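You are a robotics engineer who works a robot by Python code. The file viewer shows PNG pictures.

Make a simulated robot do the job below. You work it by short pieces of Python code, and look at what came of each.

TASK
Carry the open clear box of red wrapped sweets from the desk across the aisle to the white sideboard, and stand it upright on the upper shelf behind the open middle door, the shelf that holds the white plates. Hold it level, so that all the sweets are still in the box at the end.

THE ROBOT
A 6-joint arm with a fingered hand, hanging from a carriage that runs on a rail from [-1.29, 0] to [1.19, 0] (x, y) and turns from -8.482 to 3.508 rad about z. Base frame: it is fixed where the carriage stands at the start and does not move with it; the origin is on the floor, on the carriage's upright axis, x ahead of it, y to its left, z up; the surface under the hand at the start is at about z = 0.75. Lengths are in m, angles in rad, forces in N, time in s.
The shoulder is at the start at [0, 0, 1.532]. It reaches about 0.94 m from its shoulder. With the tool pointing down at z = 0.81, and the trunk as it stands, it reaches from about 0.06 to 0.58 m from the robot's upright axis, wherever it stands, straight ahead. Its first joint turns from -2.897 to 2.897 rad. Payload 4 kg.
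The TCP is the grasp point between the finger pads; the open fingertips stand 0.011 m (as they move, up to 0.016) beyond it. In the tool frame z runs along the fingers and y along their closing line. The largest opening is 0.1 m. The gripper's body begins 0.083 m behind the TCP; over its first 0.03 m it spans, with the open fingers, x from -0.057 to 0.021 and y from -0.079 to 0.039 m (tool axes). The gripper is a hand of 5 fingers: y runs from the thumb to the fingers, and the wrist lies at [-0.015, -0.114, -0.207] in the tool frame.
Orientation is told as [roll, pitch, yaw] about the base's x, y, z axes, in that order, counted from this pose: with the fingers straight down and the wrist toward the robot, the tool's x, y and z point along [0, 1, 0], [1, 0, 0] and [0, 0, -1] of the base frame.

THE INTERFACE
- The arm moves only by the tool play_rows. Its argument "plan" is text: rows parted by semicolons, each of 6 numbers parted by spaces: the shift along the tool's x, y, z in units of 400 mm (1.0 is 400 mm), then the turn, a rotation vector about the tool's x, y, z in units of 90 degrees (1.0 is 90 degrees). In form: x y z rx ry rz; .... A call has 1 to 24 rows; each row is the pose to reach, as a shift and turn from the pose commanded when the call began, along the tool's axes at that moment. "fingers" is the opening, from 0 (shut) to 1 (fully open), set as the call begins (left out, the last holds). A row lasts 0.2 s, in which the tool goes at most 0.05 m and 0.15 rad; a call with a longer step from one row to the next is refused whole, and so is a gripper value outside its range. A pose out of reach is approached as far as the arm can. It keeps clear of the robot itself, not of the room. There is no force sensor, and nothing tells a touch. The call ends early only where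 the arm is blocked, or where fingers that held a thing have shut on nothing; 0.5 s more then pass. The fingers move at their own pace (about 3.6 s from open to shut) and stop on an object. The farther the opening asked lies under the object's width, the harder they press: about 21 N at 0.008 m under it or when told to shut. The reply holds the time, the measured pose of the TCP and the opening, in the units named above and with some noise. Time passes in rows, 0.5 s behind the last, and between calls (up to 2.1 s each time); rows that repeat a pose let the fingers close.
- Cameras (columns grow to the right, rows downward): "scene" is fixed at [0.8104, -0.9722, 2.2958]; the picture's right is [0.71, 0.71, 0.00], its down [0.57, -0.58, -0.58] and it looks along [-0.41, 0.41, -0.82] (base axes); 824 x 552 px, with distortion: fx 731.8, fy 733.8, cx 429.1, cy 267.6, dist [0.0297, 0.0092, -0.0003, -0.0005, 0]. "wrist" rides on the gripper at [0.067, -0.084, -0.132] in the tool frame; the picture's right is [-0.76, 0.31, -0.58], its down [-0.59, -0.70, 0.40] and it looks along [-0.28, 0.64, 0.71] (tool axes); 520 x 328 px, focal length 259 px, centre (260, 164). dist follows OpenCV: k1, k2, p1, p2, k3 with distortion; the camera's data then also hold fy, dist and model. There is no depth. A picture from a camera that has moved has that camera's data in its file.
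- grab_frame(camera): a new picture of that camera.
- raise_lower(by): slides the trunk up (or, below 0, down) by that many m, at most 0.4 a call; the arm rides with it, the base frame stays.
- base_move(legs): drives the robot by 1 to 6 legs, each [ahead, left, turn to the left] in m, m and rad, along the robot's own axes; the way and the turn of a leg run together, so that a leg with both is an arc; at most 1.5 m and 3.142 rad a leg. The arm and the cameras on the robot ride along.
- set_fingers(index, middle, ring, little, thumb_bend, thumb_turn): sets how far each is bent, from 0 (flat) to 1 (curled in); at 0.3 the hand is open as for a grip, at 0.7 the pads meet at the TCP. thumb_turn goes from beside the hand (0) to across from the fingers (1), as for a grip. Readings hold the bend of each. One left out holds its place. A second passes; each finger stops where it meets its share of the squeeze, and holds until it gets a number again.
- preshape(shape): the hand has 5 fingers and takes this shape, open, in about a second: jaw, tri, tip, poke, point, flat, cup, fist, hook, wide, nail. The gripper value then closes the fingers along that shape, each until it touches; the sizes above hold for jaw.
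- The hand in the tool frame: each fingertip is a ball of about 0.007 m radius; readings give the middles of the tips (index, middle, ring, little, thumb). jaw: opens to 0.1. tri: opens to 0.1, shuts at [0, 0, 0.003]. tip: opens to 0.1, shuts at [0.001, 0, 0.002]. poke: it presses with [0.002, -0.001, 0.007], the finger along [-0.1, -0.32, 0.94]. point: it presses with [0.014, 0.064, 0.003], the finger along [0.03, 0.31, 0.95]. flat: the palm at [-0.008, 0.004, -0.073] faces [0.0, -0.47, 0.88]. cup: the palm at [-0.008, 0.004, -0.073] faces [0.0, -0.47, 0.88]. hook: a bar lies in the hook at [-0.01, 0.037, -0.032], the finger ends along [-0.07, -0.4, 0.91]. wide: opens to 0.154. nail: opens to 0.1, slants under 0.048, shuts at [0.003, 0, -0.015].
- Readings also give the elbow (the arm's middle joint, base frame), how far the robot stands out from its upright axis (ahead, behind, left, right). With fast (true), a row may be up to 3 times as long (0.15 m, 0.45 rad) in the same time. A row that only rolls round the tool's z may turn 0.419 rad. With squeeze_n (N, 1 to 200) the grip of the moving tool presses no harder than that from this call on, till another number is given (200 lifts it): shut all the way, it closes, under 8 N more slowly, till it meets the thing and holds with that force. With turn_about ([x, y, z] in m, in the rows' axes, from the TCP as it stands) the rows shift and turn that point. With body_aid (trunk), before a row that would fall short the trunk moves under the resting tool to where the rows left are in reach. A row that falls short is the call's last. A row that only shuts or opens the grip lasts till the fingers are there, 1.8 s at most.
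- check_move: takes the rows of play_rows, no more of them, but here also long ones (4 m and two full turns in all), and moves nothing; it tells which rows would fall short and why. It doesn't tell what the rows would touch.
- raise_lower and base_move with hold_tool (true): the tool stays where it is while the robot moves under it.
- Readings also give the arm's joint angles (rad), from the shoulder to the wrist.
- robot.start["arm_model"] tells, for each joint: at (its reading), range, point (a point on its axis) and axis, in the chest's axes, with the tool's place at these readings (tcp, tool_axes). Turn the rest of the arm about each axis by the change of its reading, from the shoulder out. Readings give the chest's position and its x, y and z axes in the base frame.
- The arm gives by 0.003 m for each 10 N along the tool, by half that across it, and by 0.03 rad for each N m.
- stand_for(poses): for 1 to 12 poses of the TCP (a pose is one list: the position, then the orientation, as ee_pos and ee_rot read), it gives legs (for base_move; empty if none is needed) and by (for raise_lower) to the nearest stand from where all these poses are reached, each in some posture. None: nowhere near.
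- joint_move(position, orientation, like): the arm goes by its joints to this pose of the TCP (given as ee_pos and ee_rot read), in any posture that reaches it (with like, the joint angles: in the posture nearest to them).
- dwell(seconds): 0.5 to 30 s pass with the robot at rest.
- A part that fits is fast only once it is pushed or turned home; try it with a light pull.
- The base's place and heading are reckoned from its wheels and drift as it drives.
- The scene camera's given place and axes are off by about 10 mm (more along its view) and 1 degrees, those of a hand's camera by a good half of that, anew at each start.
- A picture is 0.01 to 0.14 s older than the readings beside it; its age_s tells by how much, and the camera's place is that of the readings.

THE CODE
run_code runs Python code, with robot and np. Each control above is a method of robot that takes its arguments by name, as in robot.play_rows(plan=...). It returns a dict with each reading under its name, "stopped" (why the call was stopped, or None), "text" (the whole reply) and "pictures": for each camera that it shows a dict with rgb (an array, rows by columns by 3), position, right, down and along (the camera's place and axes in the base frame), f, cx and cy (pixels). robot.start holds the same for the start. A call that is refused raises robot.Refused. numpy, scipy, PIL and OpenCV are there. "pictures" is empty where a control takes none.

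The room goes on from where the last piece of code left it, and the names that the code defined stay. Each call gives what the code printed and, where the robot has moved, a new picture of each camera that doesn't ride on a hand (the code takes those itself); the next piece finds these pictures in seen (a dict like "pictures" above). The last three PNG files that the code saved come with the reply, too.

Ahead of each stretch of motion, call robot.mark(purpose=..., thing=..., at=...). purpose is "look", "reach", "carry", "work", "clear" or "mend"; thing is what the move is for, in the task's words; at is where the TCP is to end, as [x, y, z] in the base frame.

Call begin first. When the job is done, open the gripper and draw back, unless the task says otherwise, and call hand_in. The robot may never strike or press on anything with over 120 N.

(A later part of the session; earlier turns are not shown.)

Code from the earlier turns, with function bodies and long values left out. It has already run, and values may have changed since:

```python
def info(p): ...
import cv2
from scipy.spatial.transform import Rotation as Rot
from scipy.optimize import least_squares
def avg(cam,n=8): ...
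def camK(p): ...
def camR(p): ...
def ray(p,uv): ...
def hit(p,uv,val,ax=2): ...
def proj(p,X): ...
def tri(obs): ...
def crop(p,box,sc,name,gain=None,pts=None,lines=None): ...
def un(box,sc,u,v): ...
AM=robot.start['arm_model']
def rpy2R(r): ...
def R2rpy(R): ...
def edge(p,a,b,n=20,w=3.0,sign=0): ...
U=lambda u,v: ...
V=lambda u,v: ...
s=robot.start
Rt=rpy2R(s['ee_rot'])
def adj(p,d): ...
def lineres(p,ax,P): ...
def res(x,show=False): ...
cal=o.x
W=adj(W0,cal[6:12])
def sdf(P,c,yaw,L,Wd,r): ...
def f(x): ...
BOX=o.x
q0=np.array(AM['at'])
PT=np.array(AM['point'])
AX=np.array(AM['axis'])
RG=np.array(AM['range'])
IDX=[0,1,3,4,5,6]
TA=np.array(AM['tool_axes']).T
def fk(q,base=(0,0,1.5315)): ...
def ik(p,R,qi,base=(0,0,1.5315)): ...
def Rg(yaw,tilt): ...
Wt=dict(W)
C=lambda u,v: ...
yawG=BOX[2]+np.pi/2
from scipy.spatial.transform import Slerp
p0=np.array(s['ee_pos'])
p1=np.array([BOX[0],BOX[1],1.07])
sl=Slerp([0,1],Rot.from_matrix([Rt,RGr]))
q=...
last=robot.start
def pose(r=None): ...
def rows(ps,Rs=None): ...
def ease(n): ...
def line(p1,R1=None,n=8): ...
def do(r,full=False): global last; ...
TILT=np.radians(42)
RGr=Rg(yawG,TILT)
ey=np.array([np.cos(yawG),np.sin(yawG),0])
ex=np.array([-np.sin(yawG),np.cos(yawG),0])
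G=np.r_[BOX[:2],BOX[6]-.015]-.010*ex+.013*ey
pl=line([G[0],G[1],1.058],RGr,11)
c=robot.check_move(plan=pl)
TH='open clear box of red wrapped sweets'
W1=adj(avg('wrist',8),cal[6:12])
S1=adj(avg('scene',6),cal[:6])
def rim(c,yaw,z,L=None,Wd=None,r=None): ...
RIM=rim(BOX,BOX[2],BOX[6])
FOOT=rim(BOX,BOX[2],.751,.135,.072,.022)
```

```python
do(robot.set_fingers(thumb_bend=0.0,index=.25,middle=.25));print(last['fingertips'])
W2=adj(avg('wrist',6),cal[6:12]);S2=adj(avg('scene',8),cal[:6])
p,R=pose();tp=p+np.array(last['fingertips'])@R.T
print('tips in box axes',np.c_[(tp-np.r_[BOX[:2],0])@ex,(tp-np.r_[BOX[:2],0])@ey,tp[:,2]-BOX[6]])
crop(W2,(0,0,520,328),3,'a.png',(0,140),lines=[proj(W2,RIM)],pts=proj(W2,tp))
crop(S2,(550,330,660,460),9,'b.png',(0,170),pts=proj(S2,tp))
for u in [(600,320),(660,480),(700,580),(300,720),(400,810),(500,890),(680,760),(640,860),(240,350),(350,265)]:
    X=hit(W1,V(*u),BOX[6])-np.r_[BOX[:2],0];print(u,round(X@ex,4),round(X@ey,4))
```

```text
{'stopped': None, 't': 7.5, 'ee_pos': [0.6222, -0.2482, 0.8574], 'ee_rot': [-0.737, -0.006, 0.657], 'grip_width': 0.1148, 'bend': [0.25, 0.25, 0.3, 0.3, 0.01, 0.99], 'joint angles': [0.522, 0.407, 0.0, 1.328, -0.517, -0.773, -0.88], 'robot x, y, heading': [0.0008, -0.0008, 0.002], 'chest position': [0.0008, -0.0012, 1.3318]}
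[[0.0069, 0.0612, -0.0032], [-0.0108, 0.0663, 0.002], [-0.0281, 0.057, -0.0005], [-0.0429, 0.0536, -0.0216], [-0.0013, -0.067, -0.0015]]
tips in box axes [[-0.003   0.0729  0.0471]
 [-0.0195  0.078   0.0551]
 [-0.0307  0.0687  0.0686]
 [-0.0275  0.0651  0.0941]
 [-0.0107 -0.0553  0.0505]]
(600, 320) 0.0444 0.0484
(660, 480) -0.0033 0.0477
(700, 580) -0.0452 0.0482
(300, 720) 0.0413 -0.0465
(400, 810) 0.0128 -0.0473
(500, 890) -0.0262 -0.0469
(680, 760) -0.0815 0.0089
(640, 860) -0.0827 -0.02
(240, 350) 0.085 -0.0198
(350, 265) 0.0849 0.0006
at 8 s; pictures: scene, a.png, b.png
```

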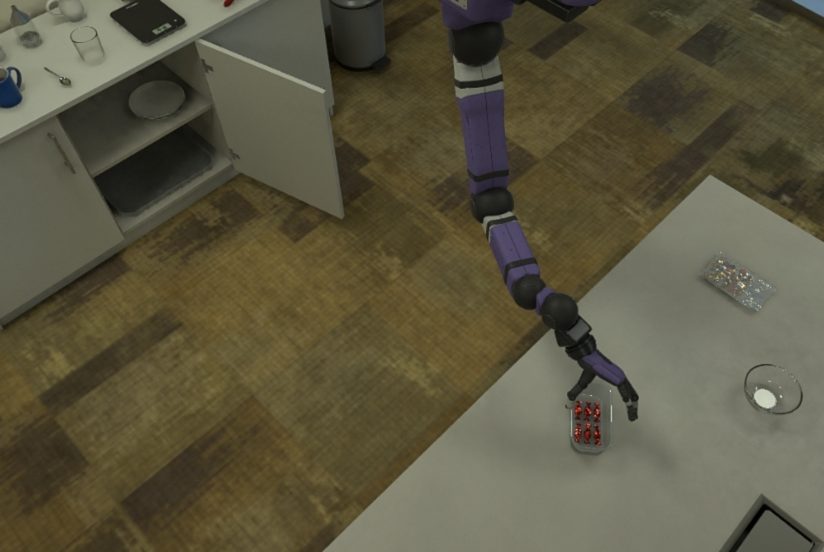

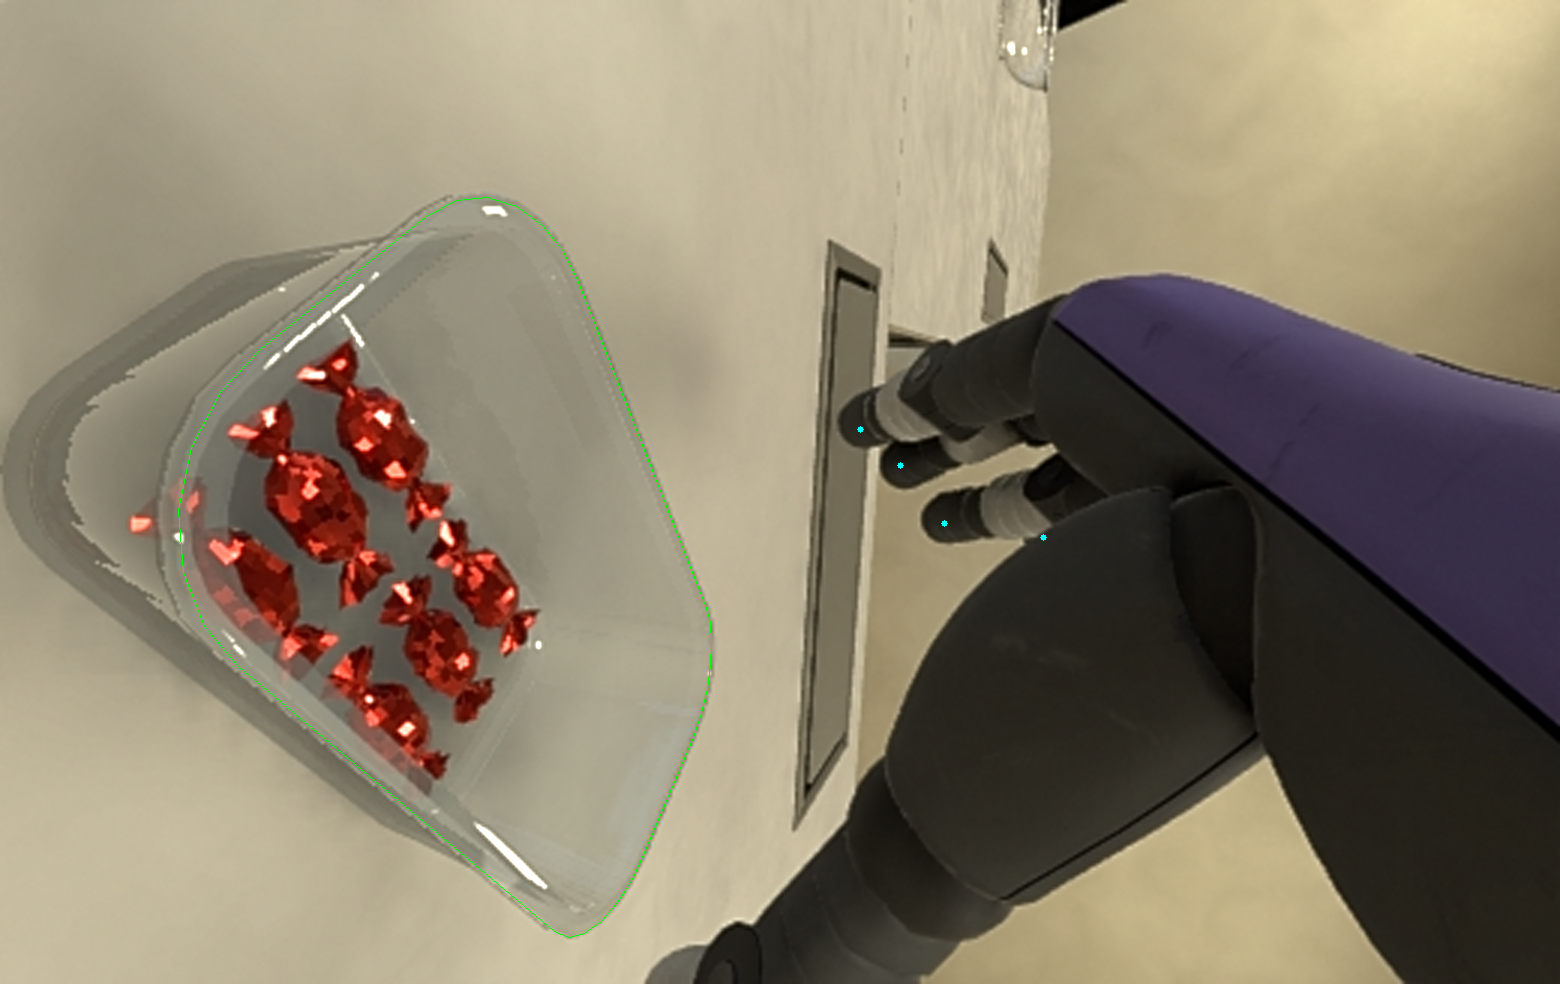

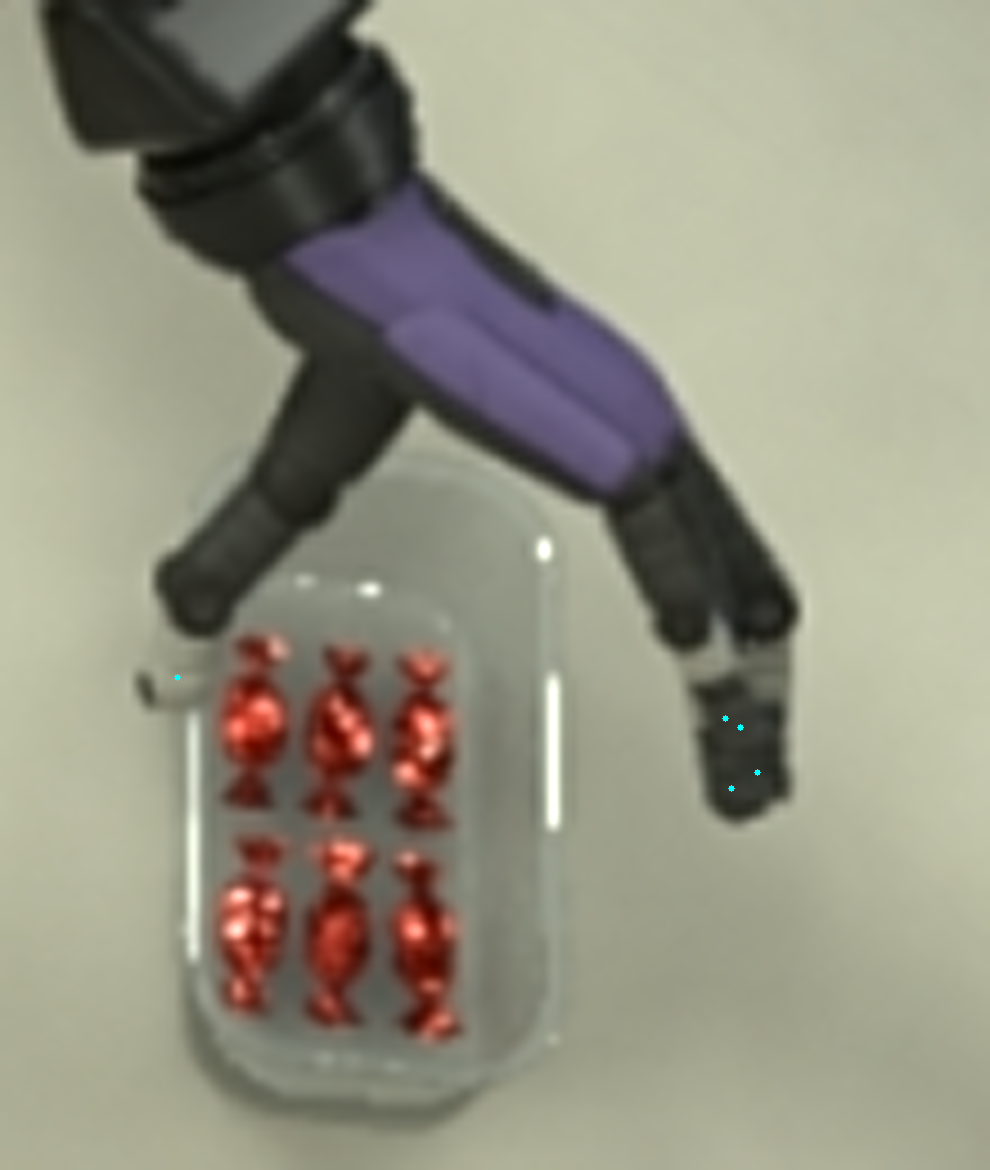

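```python
G=np.r_[BOX[:2],BOX[6]-.014]-.009*ex+.003*ey
robot.mark(purpose='reach',thing=TH,at=G.tolist())
p,R=pose();e=ease(6);eh=np.r_[ease(3),1,1,1]
do(robot.play_rows(plan=rows([p+(G-p)*np.array([h,h,v]) for h,v in zip(eh,e)])));print(last['fingertips'])
W3=adj(avg('wrist',6),cal[6:12]);S3=adj(avg('scene',8),cal[:6])
p,R=pose();tp=p+np.array(last['fingertips'])@R.T
crop(W3,(0,0,520,328),3,'a.png',(0,140),lines=[proj(W3,RIM)],pts=proj(W3,tp))
crop(S3,(540,340,650,470),9,'b.png',(0,170),pts=proj(S3,tp))
```

```text
{'stopped': None, 't': 9.0, 'ee_pos': [0.615, -0.2537, 0.7944], 'ee_rot': [-0.737, -0.006, 0.653], 'grip_width': 0.115, 'bend': [0.25, 0.25, 0.3, 0.3, 0.01, 0.99], 'joint angles': [0.529, 0.394, 0.0, 1.148, -0.45, -0.604, -0.995], 'robot x, y, heading': [0.0008, -0.0008, 0.002], 'chest position': [0.0009, -0.0012, 1.3318]}
[[0.0071, 0.0622, -0.0031], [-0.0108, 0.0663, 0.002], [-0.0281, 0.057, -0.0005], [-0.0429, 0.0536, -0.0216], [-0.0013, -0.067, -0.0015]]
at 9 s; pictures: scene, a.png, b.png
```

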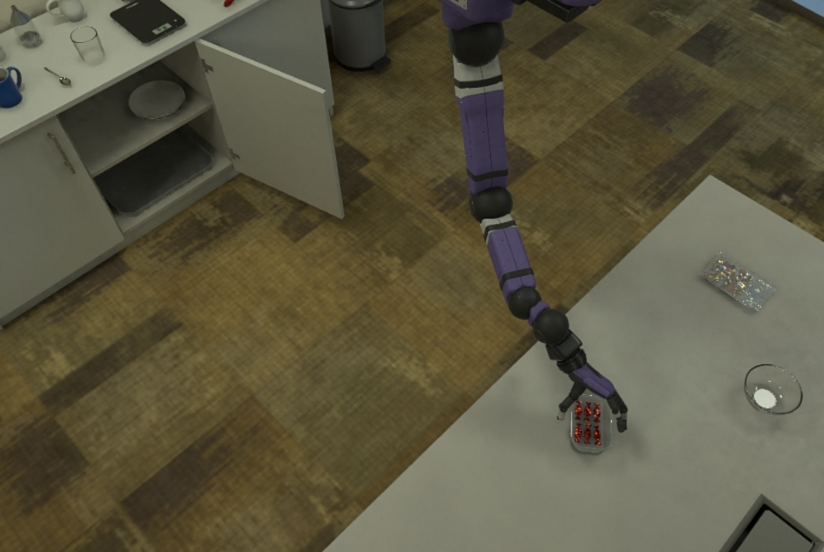

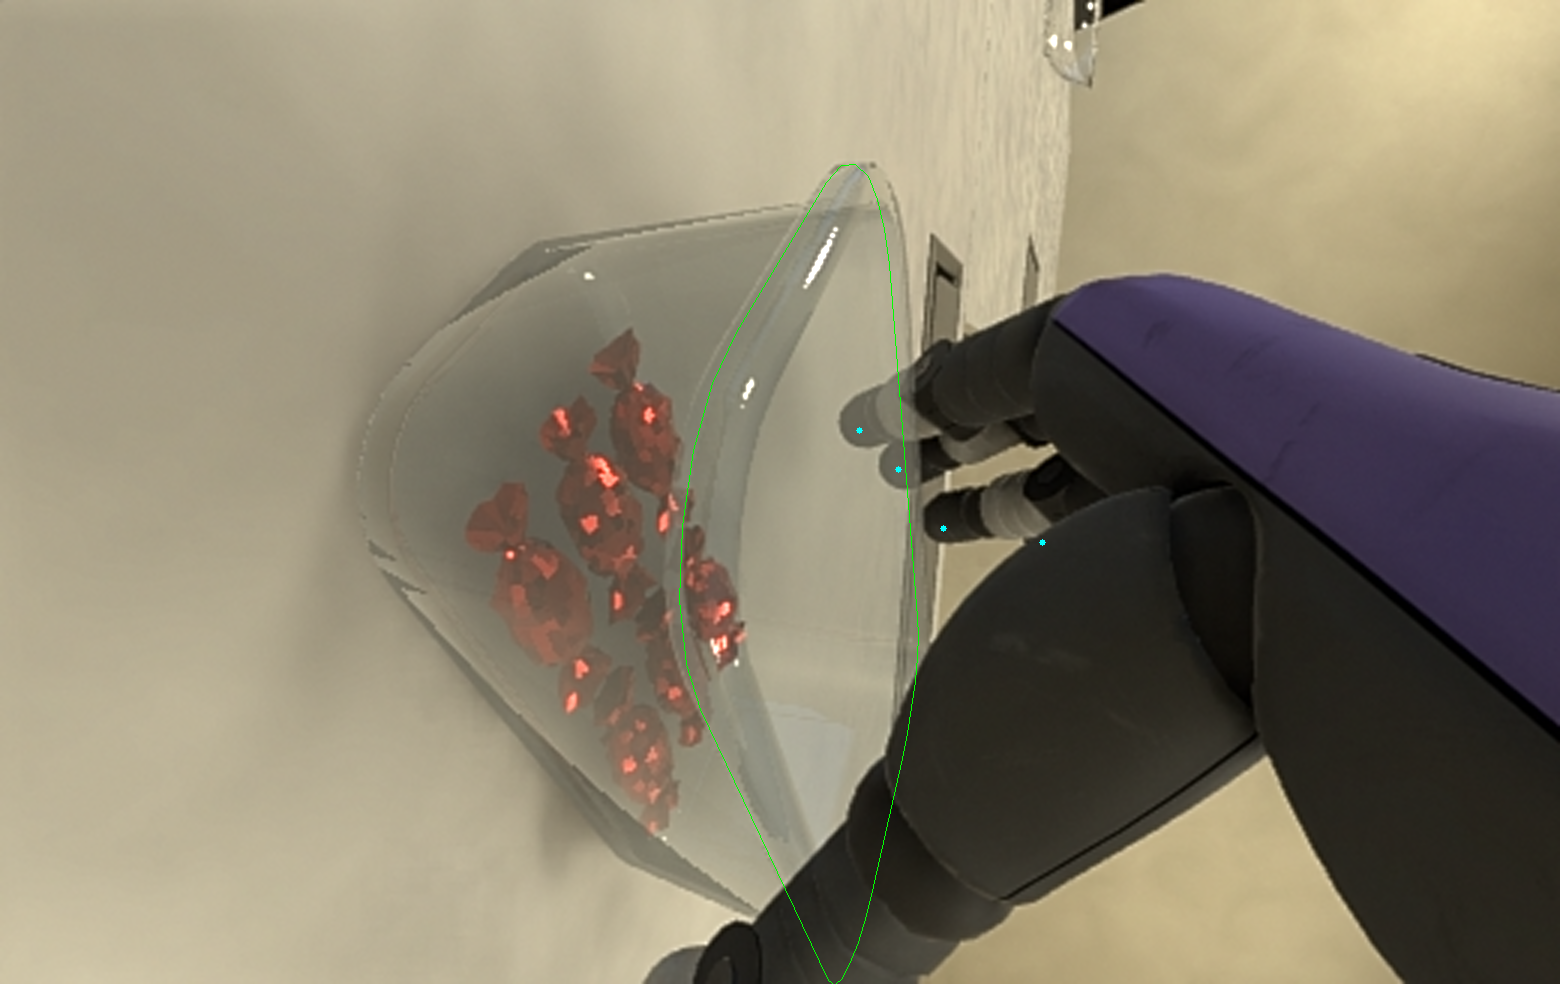

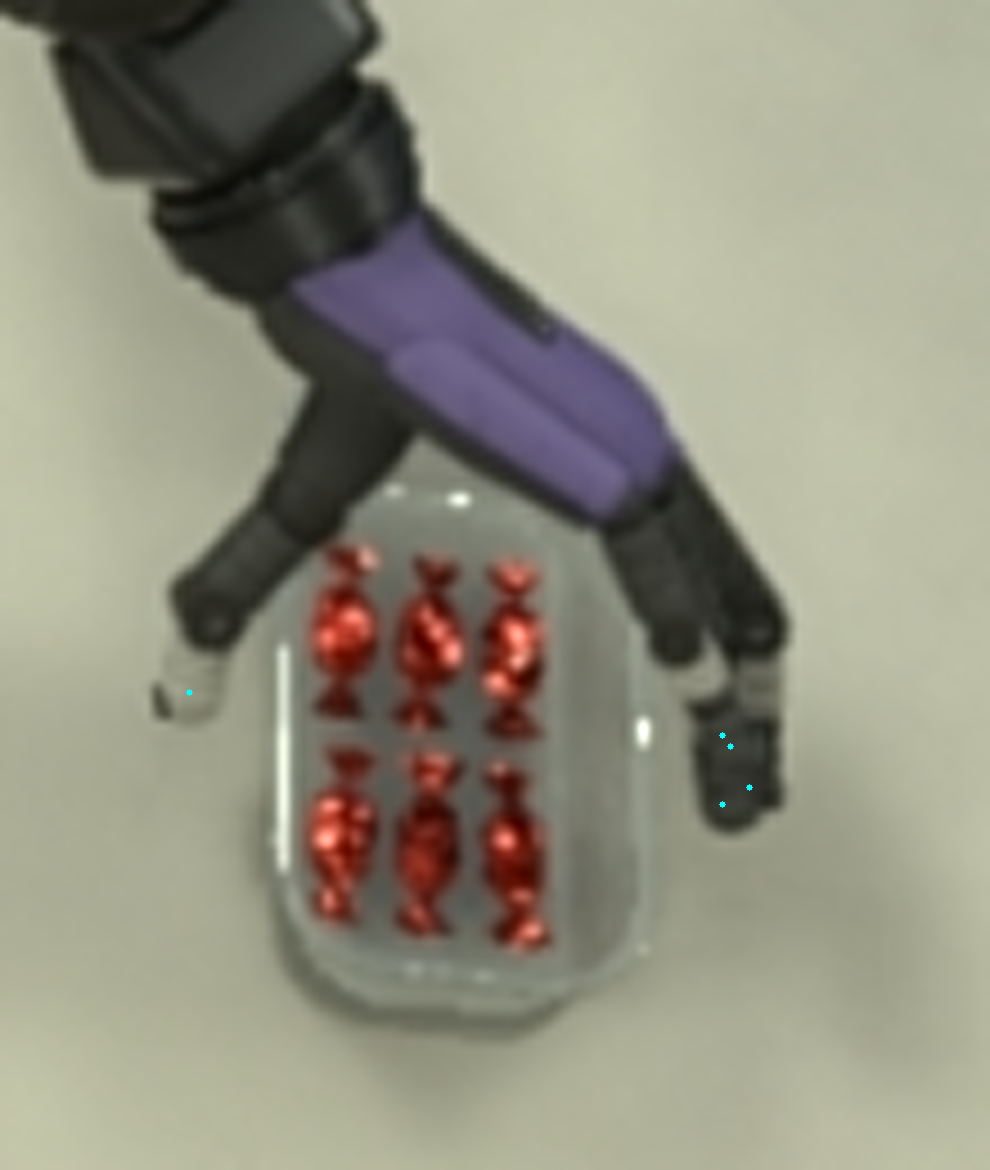

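```python
do(robot.set_fingers(thumb_bend=0.55,index=.5,middle=.5),True)
def look(g=(0,140),sb=(540,340,650,470),sc=9,lines=None):
    Wn=adj(avg('wrist',6),cal[6:12]);Sn=adj(avg('scene',6),cal[:6])
    crop(Wn,(0,0,520,328),3,'a.png',g,lines=None if lines is None else [proj(Wn,l) for l in lines])
    crop(Sn,sb,sc,'b.png',(0,170)); return Wn,Sn
W4,S4=look(lines=[RIM])
```

```text
{'stopped': None, 't': 10.3, 'ee_pos': [0.6152, -0.2525, 0.7958], 'ee_rot': [-0.735, -0.007, 0.655], 'grip_width': 0.1037, 'bend': [0.27, 0.39, 0.3, 0.3, 0.22, 0.98], 'joint angles': [0.529, 0.394, 0.0, 1.152, -0.452, -0.607, -0.991], 'robot x, y, heading': [0.0008, -0.0008, 0.002], 'chest position': [0.0009, -0.0013, 1.3318]}
t: 10.3
ee_pos: [0.6152, -0.2525, 0.7958]
ee_rot: [-0.735, -0.007, 0.655]
grip_width: 0.1037
shape: fingers
bend: [0.27, 0.39, 0.3, 0.3, 0.22, 0.98]
fingertips: [[0.008, 0.0601, -0.0014], [-0.0116, 0.0458, 0.0043], [-0.0281, 0.057, -0.0005], [-0.0429, 0.0536, -0.0216], [-0.001, -0.0588, 0.003]]
joint angles: [0.529, 0.394, 0.0, 1.152, -0.452, -0.607, -0.991]
elbow: [0.1528, -0.0878, 1.0036]
trunk travel left (down, up): [-0.284, 0.316]
robot x, y, heading: [0.0008, -0.0008, 0.002]
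stands out: [0.685, 0.097, 0.097, 0.304]
chest position: [0.0009, -0.0013, 1.3318]
chest axes: [[1.0, 0.0, 0.0001], [0.0, 1.0, -0.0001], [-0.0001, 0.0001, 1.0]]
at 10 s; pictures: scene, a.png, b.png
```

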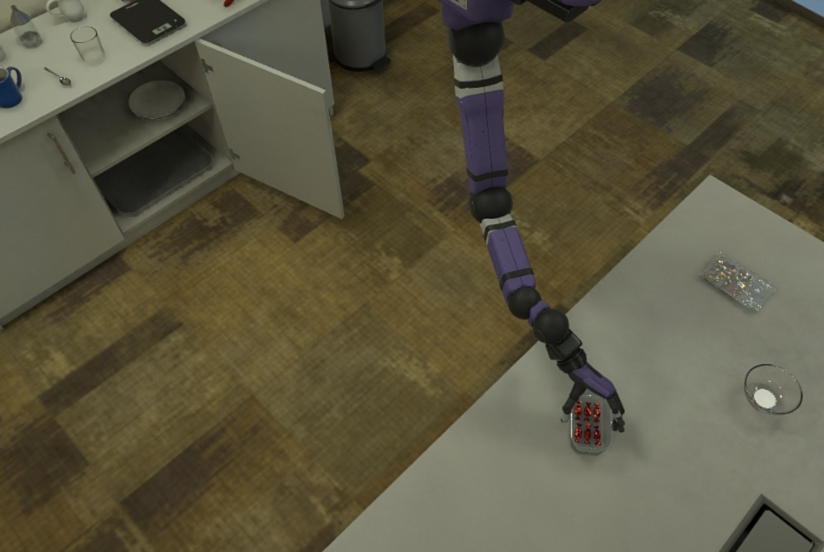

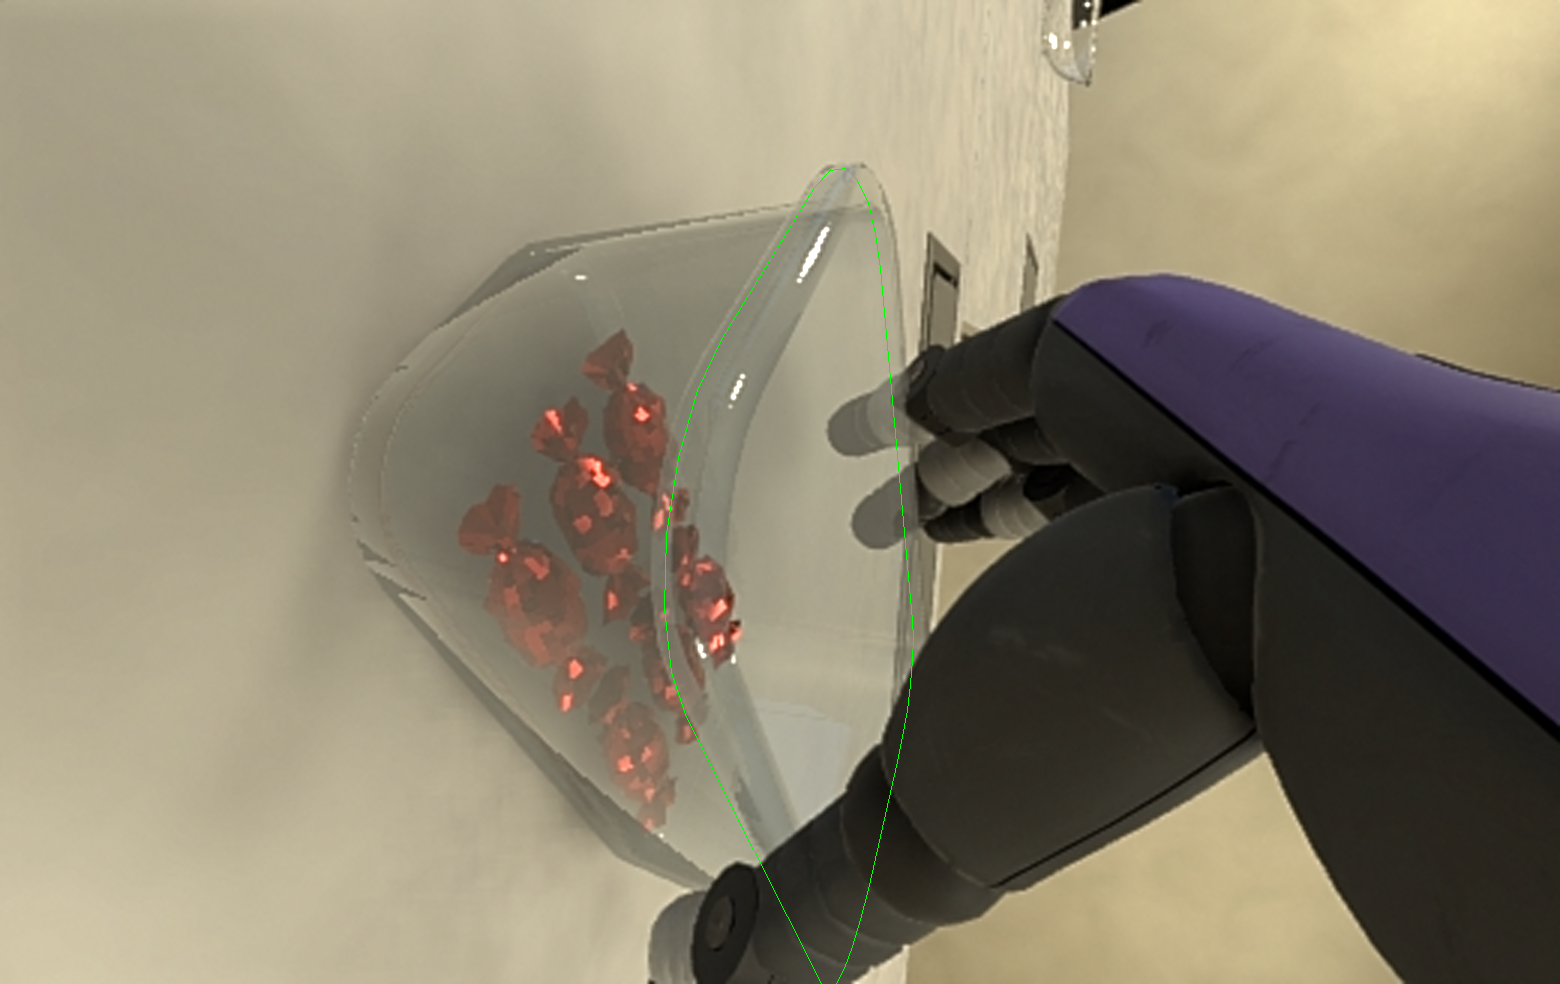

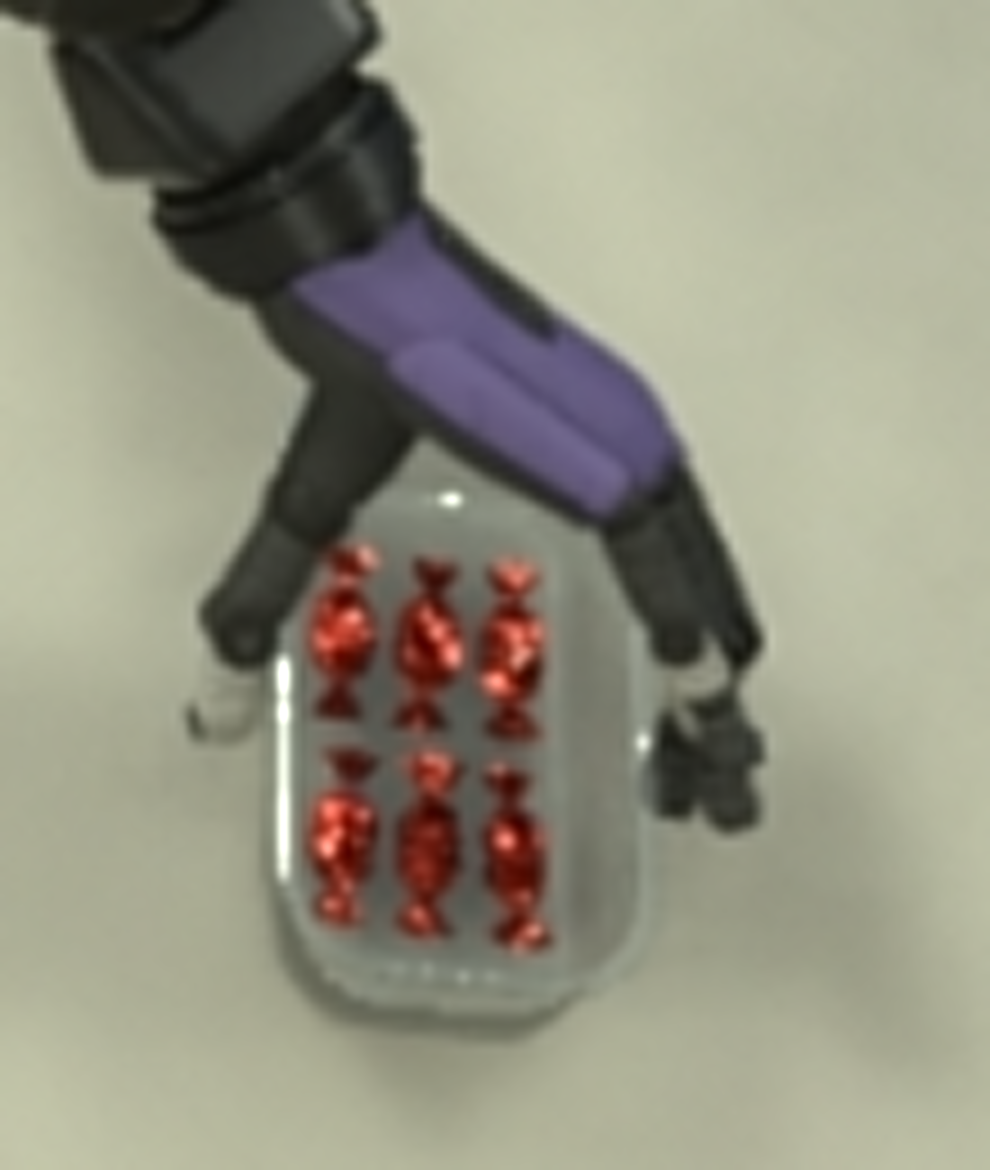

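```python
robot.mark(purpose='carry',thing=TH,at=[-1.33,-0.42,0.46])
PG,RGm=pose();p=PG
do(robot.play_rows(plan=rows([p+[0,0,z] for z in (.003,.008,.015,.021,.025)])));print(last['fingertips'])
def held(P):
    p,R=pose();return (P-PG)@RGm@R.T+p
W5,S5=look(lines=[held(RIM)])
```

```text
{'stopped': None, 't': 11.8, 'ee_pos': [0.6141, -0.2516, 0.8188], 'ee_rot': [-0.735, -0.003, 0.655], 'grip_width': 0.101, 'bend': [0.28, 0.39, 0.3, 0.3, 0.19, 0.97], 'joint angles': [0.534, 0.387, 0.0, 1.237, -0.483, -0.677, -0.949], 'robot x, y, heading': [0.0008, -0.0008, 0.002], 'chest position': [0.0008, -0.0013, 1.3318]}
[[0.0088, 0.0579, -0.0015], [-0.0118, 0.0451, 0.005], [-0.0281, 0.057, -0.0005], [-0.0429, 0.0536, -0.0216], [0.0013, -0.0576, 0.0055]]
at 12 s; pictures: scene, a.png, b.png
```

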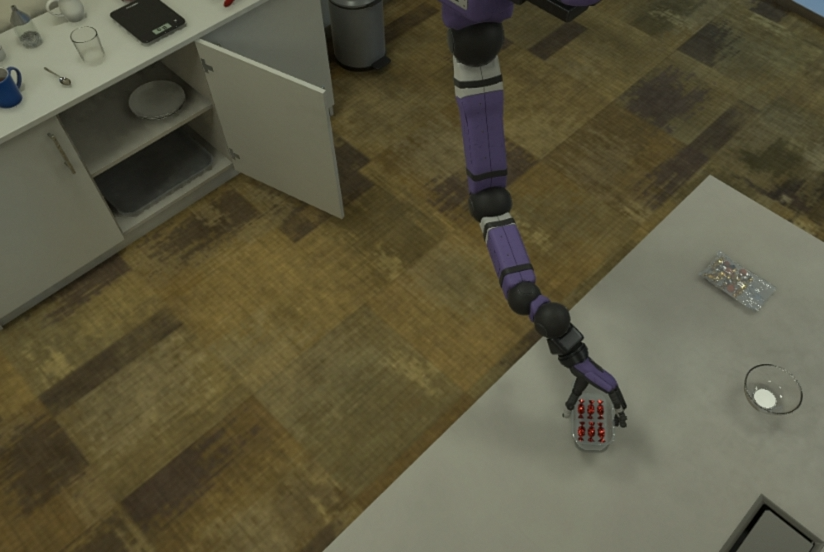

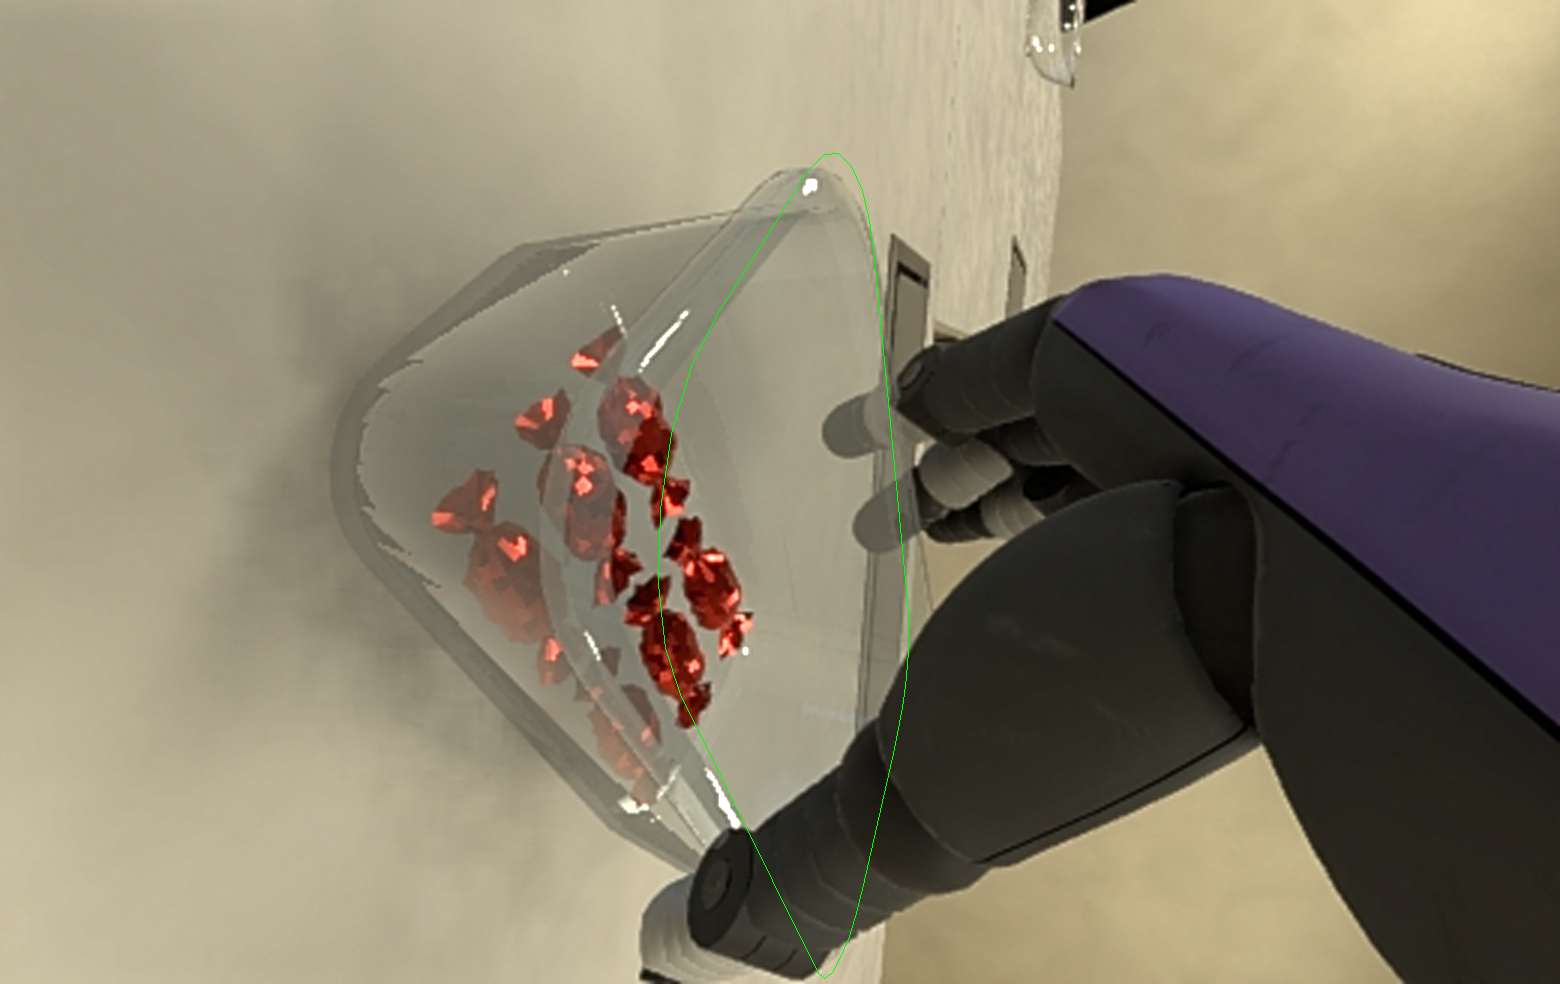

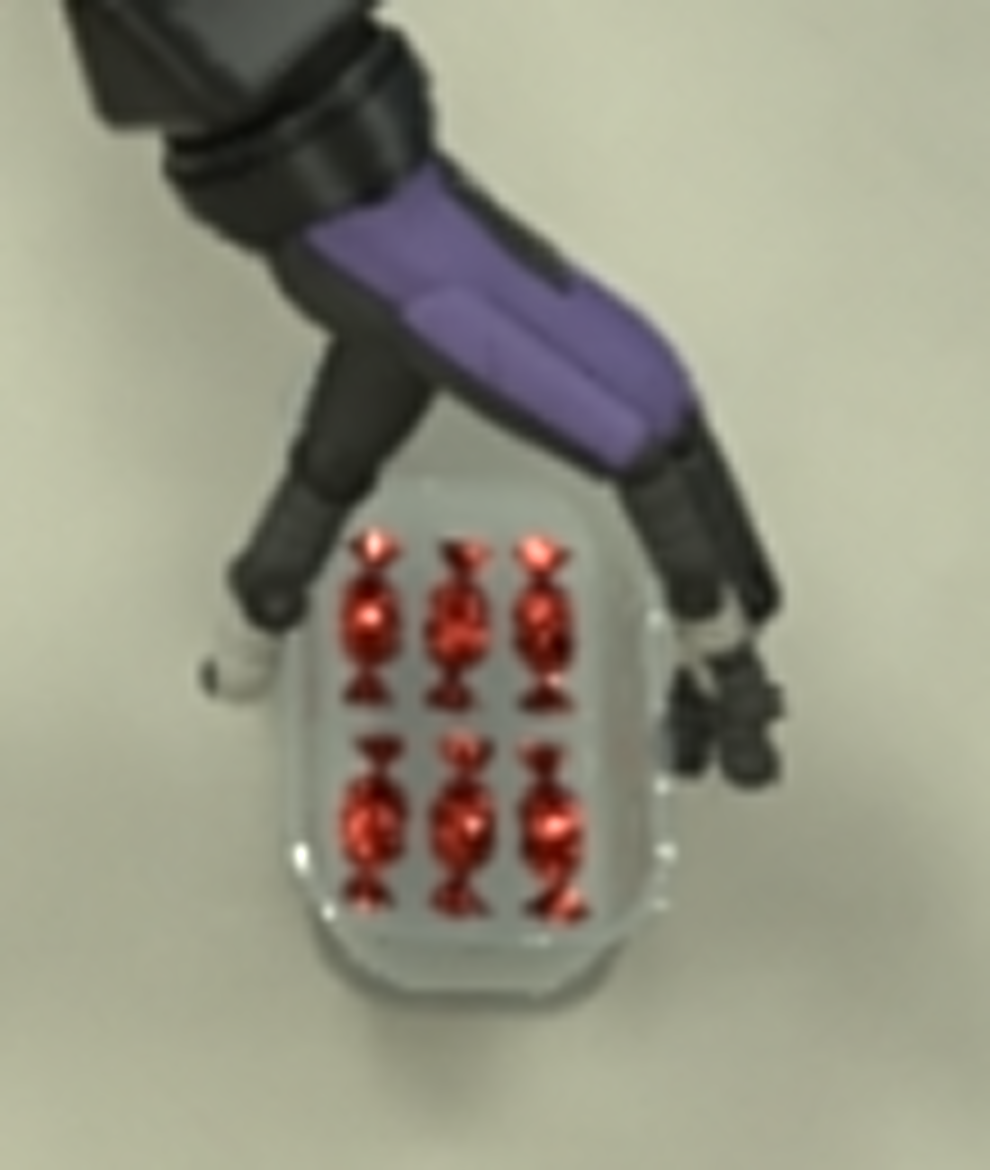

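```python
Q=lambda u,v:un((540,340),9,u,v)
w4=[(537,600),(595,512),(638,432),(635,755),(672,675),(707,598),(490,525),(560,428),(612,360)]
w1=[(252,585),(316,505),(383,437),(385,722),(440,652),(485,587),(162,508),(262,430),(332,370)]
w5=[(512,583),(583,503),(637,428),(627,733),(672,655),(711,588),(468,503),(545,418),(600,352)]
s4=[(343,635),(429,643),(512,650),(342,838),(427,848),(513,853),(350,560),(435,572),(515,577)]
s5=[(370,618),(458,627),(545,633),(373,822),(463,830),(552,835),(372,547),(465,553),(541,553)]
C0=np.r_[BOX[:2],.781]
SW=np.array([tri([(W4,V(*a)),(W1,V(*b_)),(S4,Q(*c))])[0] for a,b_,c in zip(w4,w1,s4)]);print(SW)
ow=proj(W4,SW)-[V(*a) for a in w4];os_=proj(S4,SW)-[Q(*a) for a in s4]
E=np.array([ex,ey,[0,0,-1]]).T
def mv(P,x): return (P-C0)@Rot.from_rotvec(x[3:]).as_matrix().T+C0+x[:3]
def f(x):
    P=mv(SW,x);return np.r_[(proj(W5,P)-ow-[V(*a) for a in w5]).ravel()/1.,(proj(S5,P)-os_-[Q(*a) for a in s5]).ravel()/.4]
o=least_squares(f,np.zeros(6),x_scale=.01);x5=o.x;print(o.cost,E.T@x5[:3],np.degrees(E.T@x5[3:]))
print('foot z',mv(FOOT,x5)[:,2].min(),mv(FOOT,x5)[:,2].max())
RIMT=rim(BOX,BOX[2],.8115)
crop(W5,(0,0,520,328),3,'a.png',(0,140),lines=[proj(W5,mv(RIMT,x5)),proj(W5,mv(FOOT,x5))])
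p,R=pose();tp=p+np.array(last['fingertips'])@R.T
print('tips in box frame',((tp-C0-x5[:3])@Rot.from_rotvec(x5[3:]).as_matrix()+C0-np.r_[BOX[:2],.8115])@E)
```

```text
[[ 0.5738 -0.2374  0.7594]
 [ 0.5898 -0.2241  0.7595]
 [ 0.6061 -0.2105  0.7596]
 [ 0.606  -0.2807  0.7595]
 [ 0.6226 -0.2683  0.76  ]
 [ 0.6386 -0.2543  0.7608]
 [ 0.5613 -0.2206  0.759 ]
 [ 0.5791 -0.2075  0.7593]
 [ 0.5942 -0.1953  0.7603]]
18.52770944099693 [-0.0019  0.0015 -0.0186] [-6.3634 -3.1013 -0.6755]
foot z 0.7631247126160915 0.7766012603254123
tips in box frame [[ 0.      0.0608  0.0226]
 [-0.02    0.0488  0.0134]
 [-0.0293  0.0622  0.0002]
 [-0.0275  0.0616 -0.0257]
 [-0.0094 -0.0541  0.0108]]
at 12 s; pictures: a.png
```

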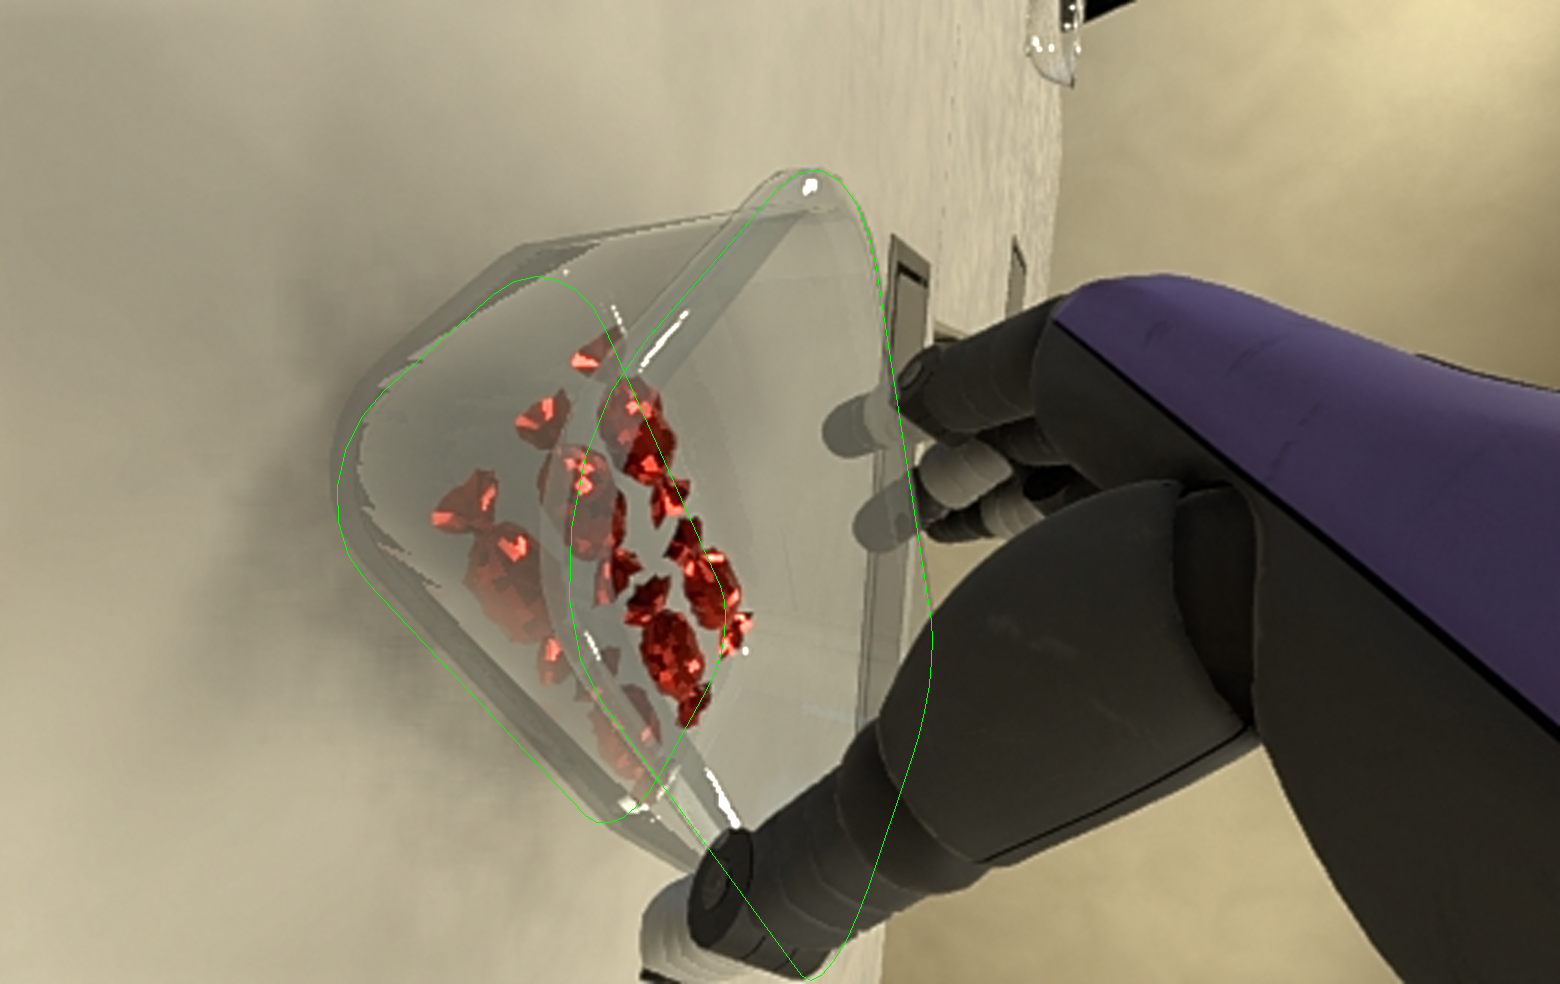

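```python
P5,R5=pose()
Rb=Rot.from_rotvec(x5[3:]).as_matrix(); up=Rb@[0,0,1]
ax_=np.cross(up,[0,0,1]);Rl=Rot.from_rotvec(ax_/np.linalg.norm(ax_)*np.arccos(up[2])).as_matrix()
Tt=lambda P:(mv(P,x5)-P5)@R5
RIM_T,FOOT_T,SW_T,C_T=Tt(RIMT),Tt(FOOT),Tt(SW),Tt(C0[None])[0]
def inw(P):
    p,R=pose();return P@R.T+p
do(robot.play_rows(plan=line(P5+[-.03,.012,.03],Rl@R5,7)));print(last['fingertips'])
W6,S6=look(lines=[inw(RIM_T)],sb=(530,310,650,460),sc=8)
def red(p):
    a=p['rgb'];return np.clip((a[...,0]-1.35*a[...,1]),0,30)
def shift(a,b):
    A,B=red(a)[90:290,120:270],red(b)[90:290,120:270];return cv2.phaseCorrelate(A,B)
print(shift(W4,W5),shift(W5,W6))
```

```text
{'stopped': None, 't': 13.5, 'ee_pos': [0.585, -0.24, 0.8483], 'ee_rot': [-0.681, 0.11, 0.659], 'grip_width': 0.1006, 'bend': [0.28, 0.39, 0.3, 0.3, 0.19, 0.97], 'joint angles': [0.522, 0.353, 0.0, 1.443, -0.545, -0.951, -0.869], 'robot x, y, heading': [0.0008, -0.0008, 0.002], 'chest position': [0.0008, -0.0012, 1.3318]}
[[0.0088, 0.0579, -0.0015], [-0.0118, 0.0451, 0.005], [-0.0281, 0.057, -0.0005], [-0.0429, 0.0536, -0.0216], [0.0013, -0.0576, 0.0055]]
((43.21683322328066, 6.635211413033659), 0.007605600752665503) ((0.01247696730899861, -0.03137407840291928), 0.8935587030213884)
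at 13 s; pictures: scene, a.png, b.png
```

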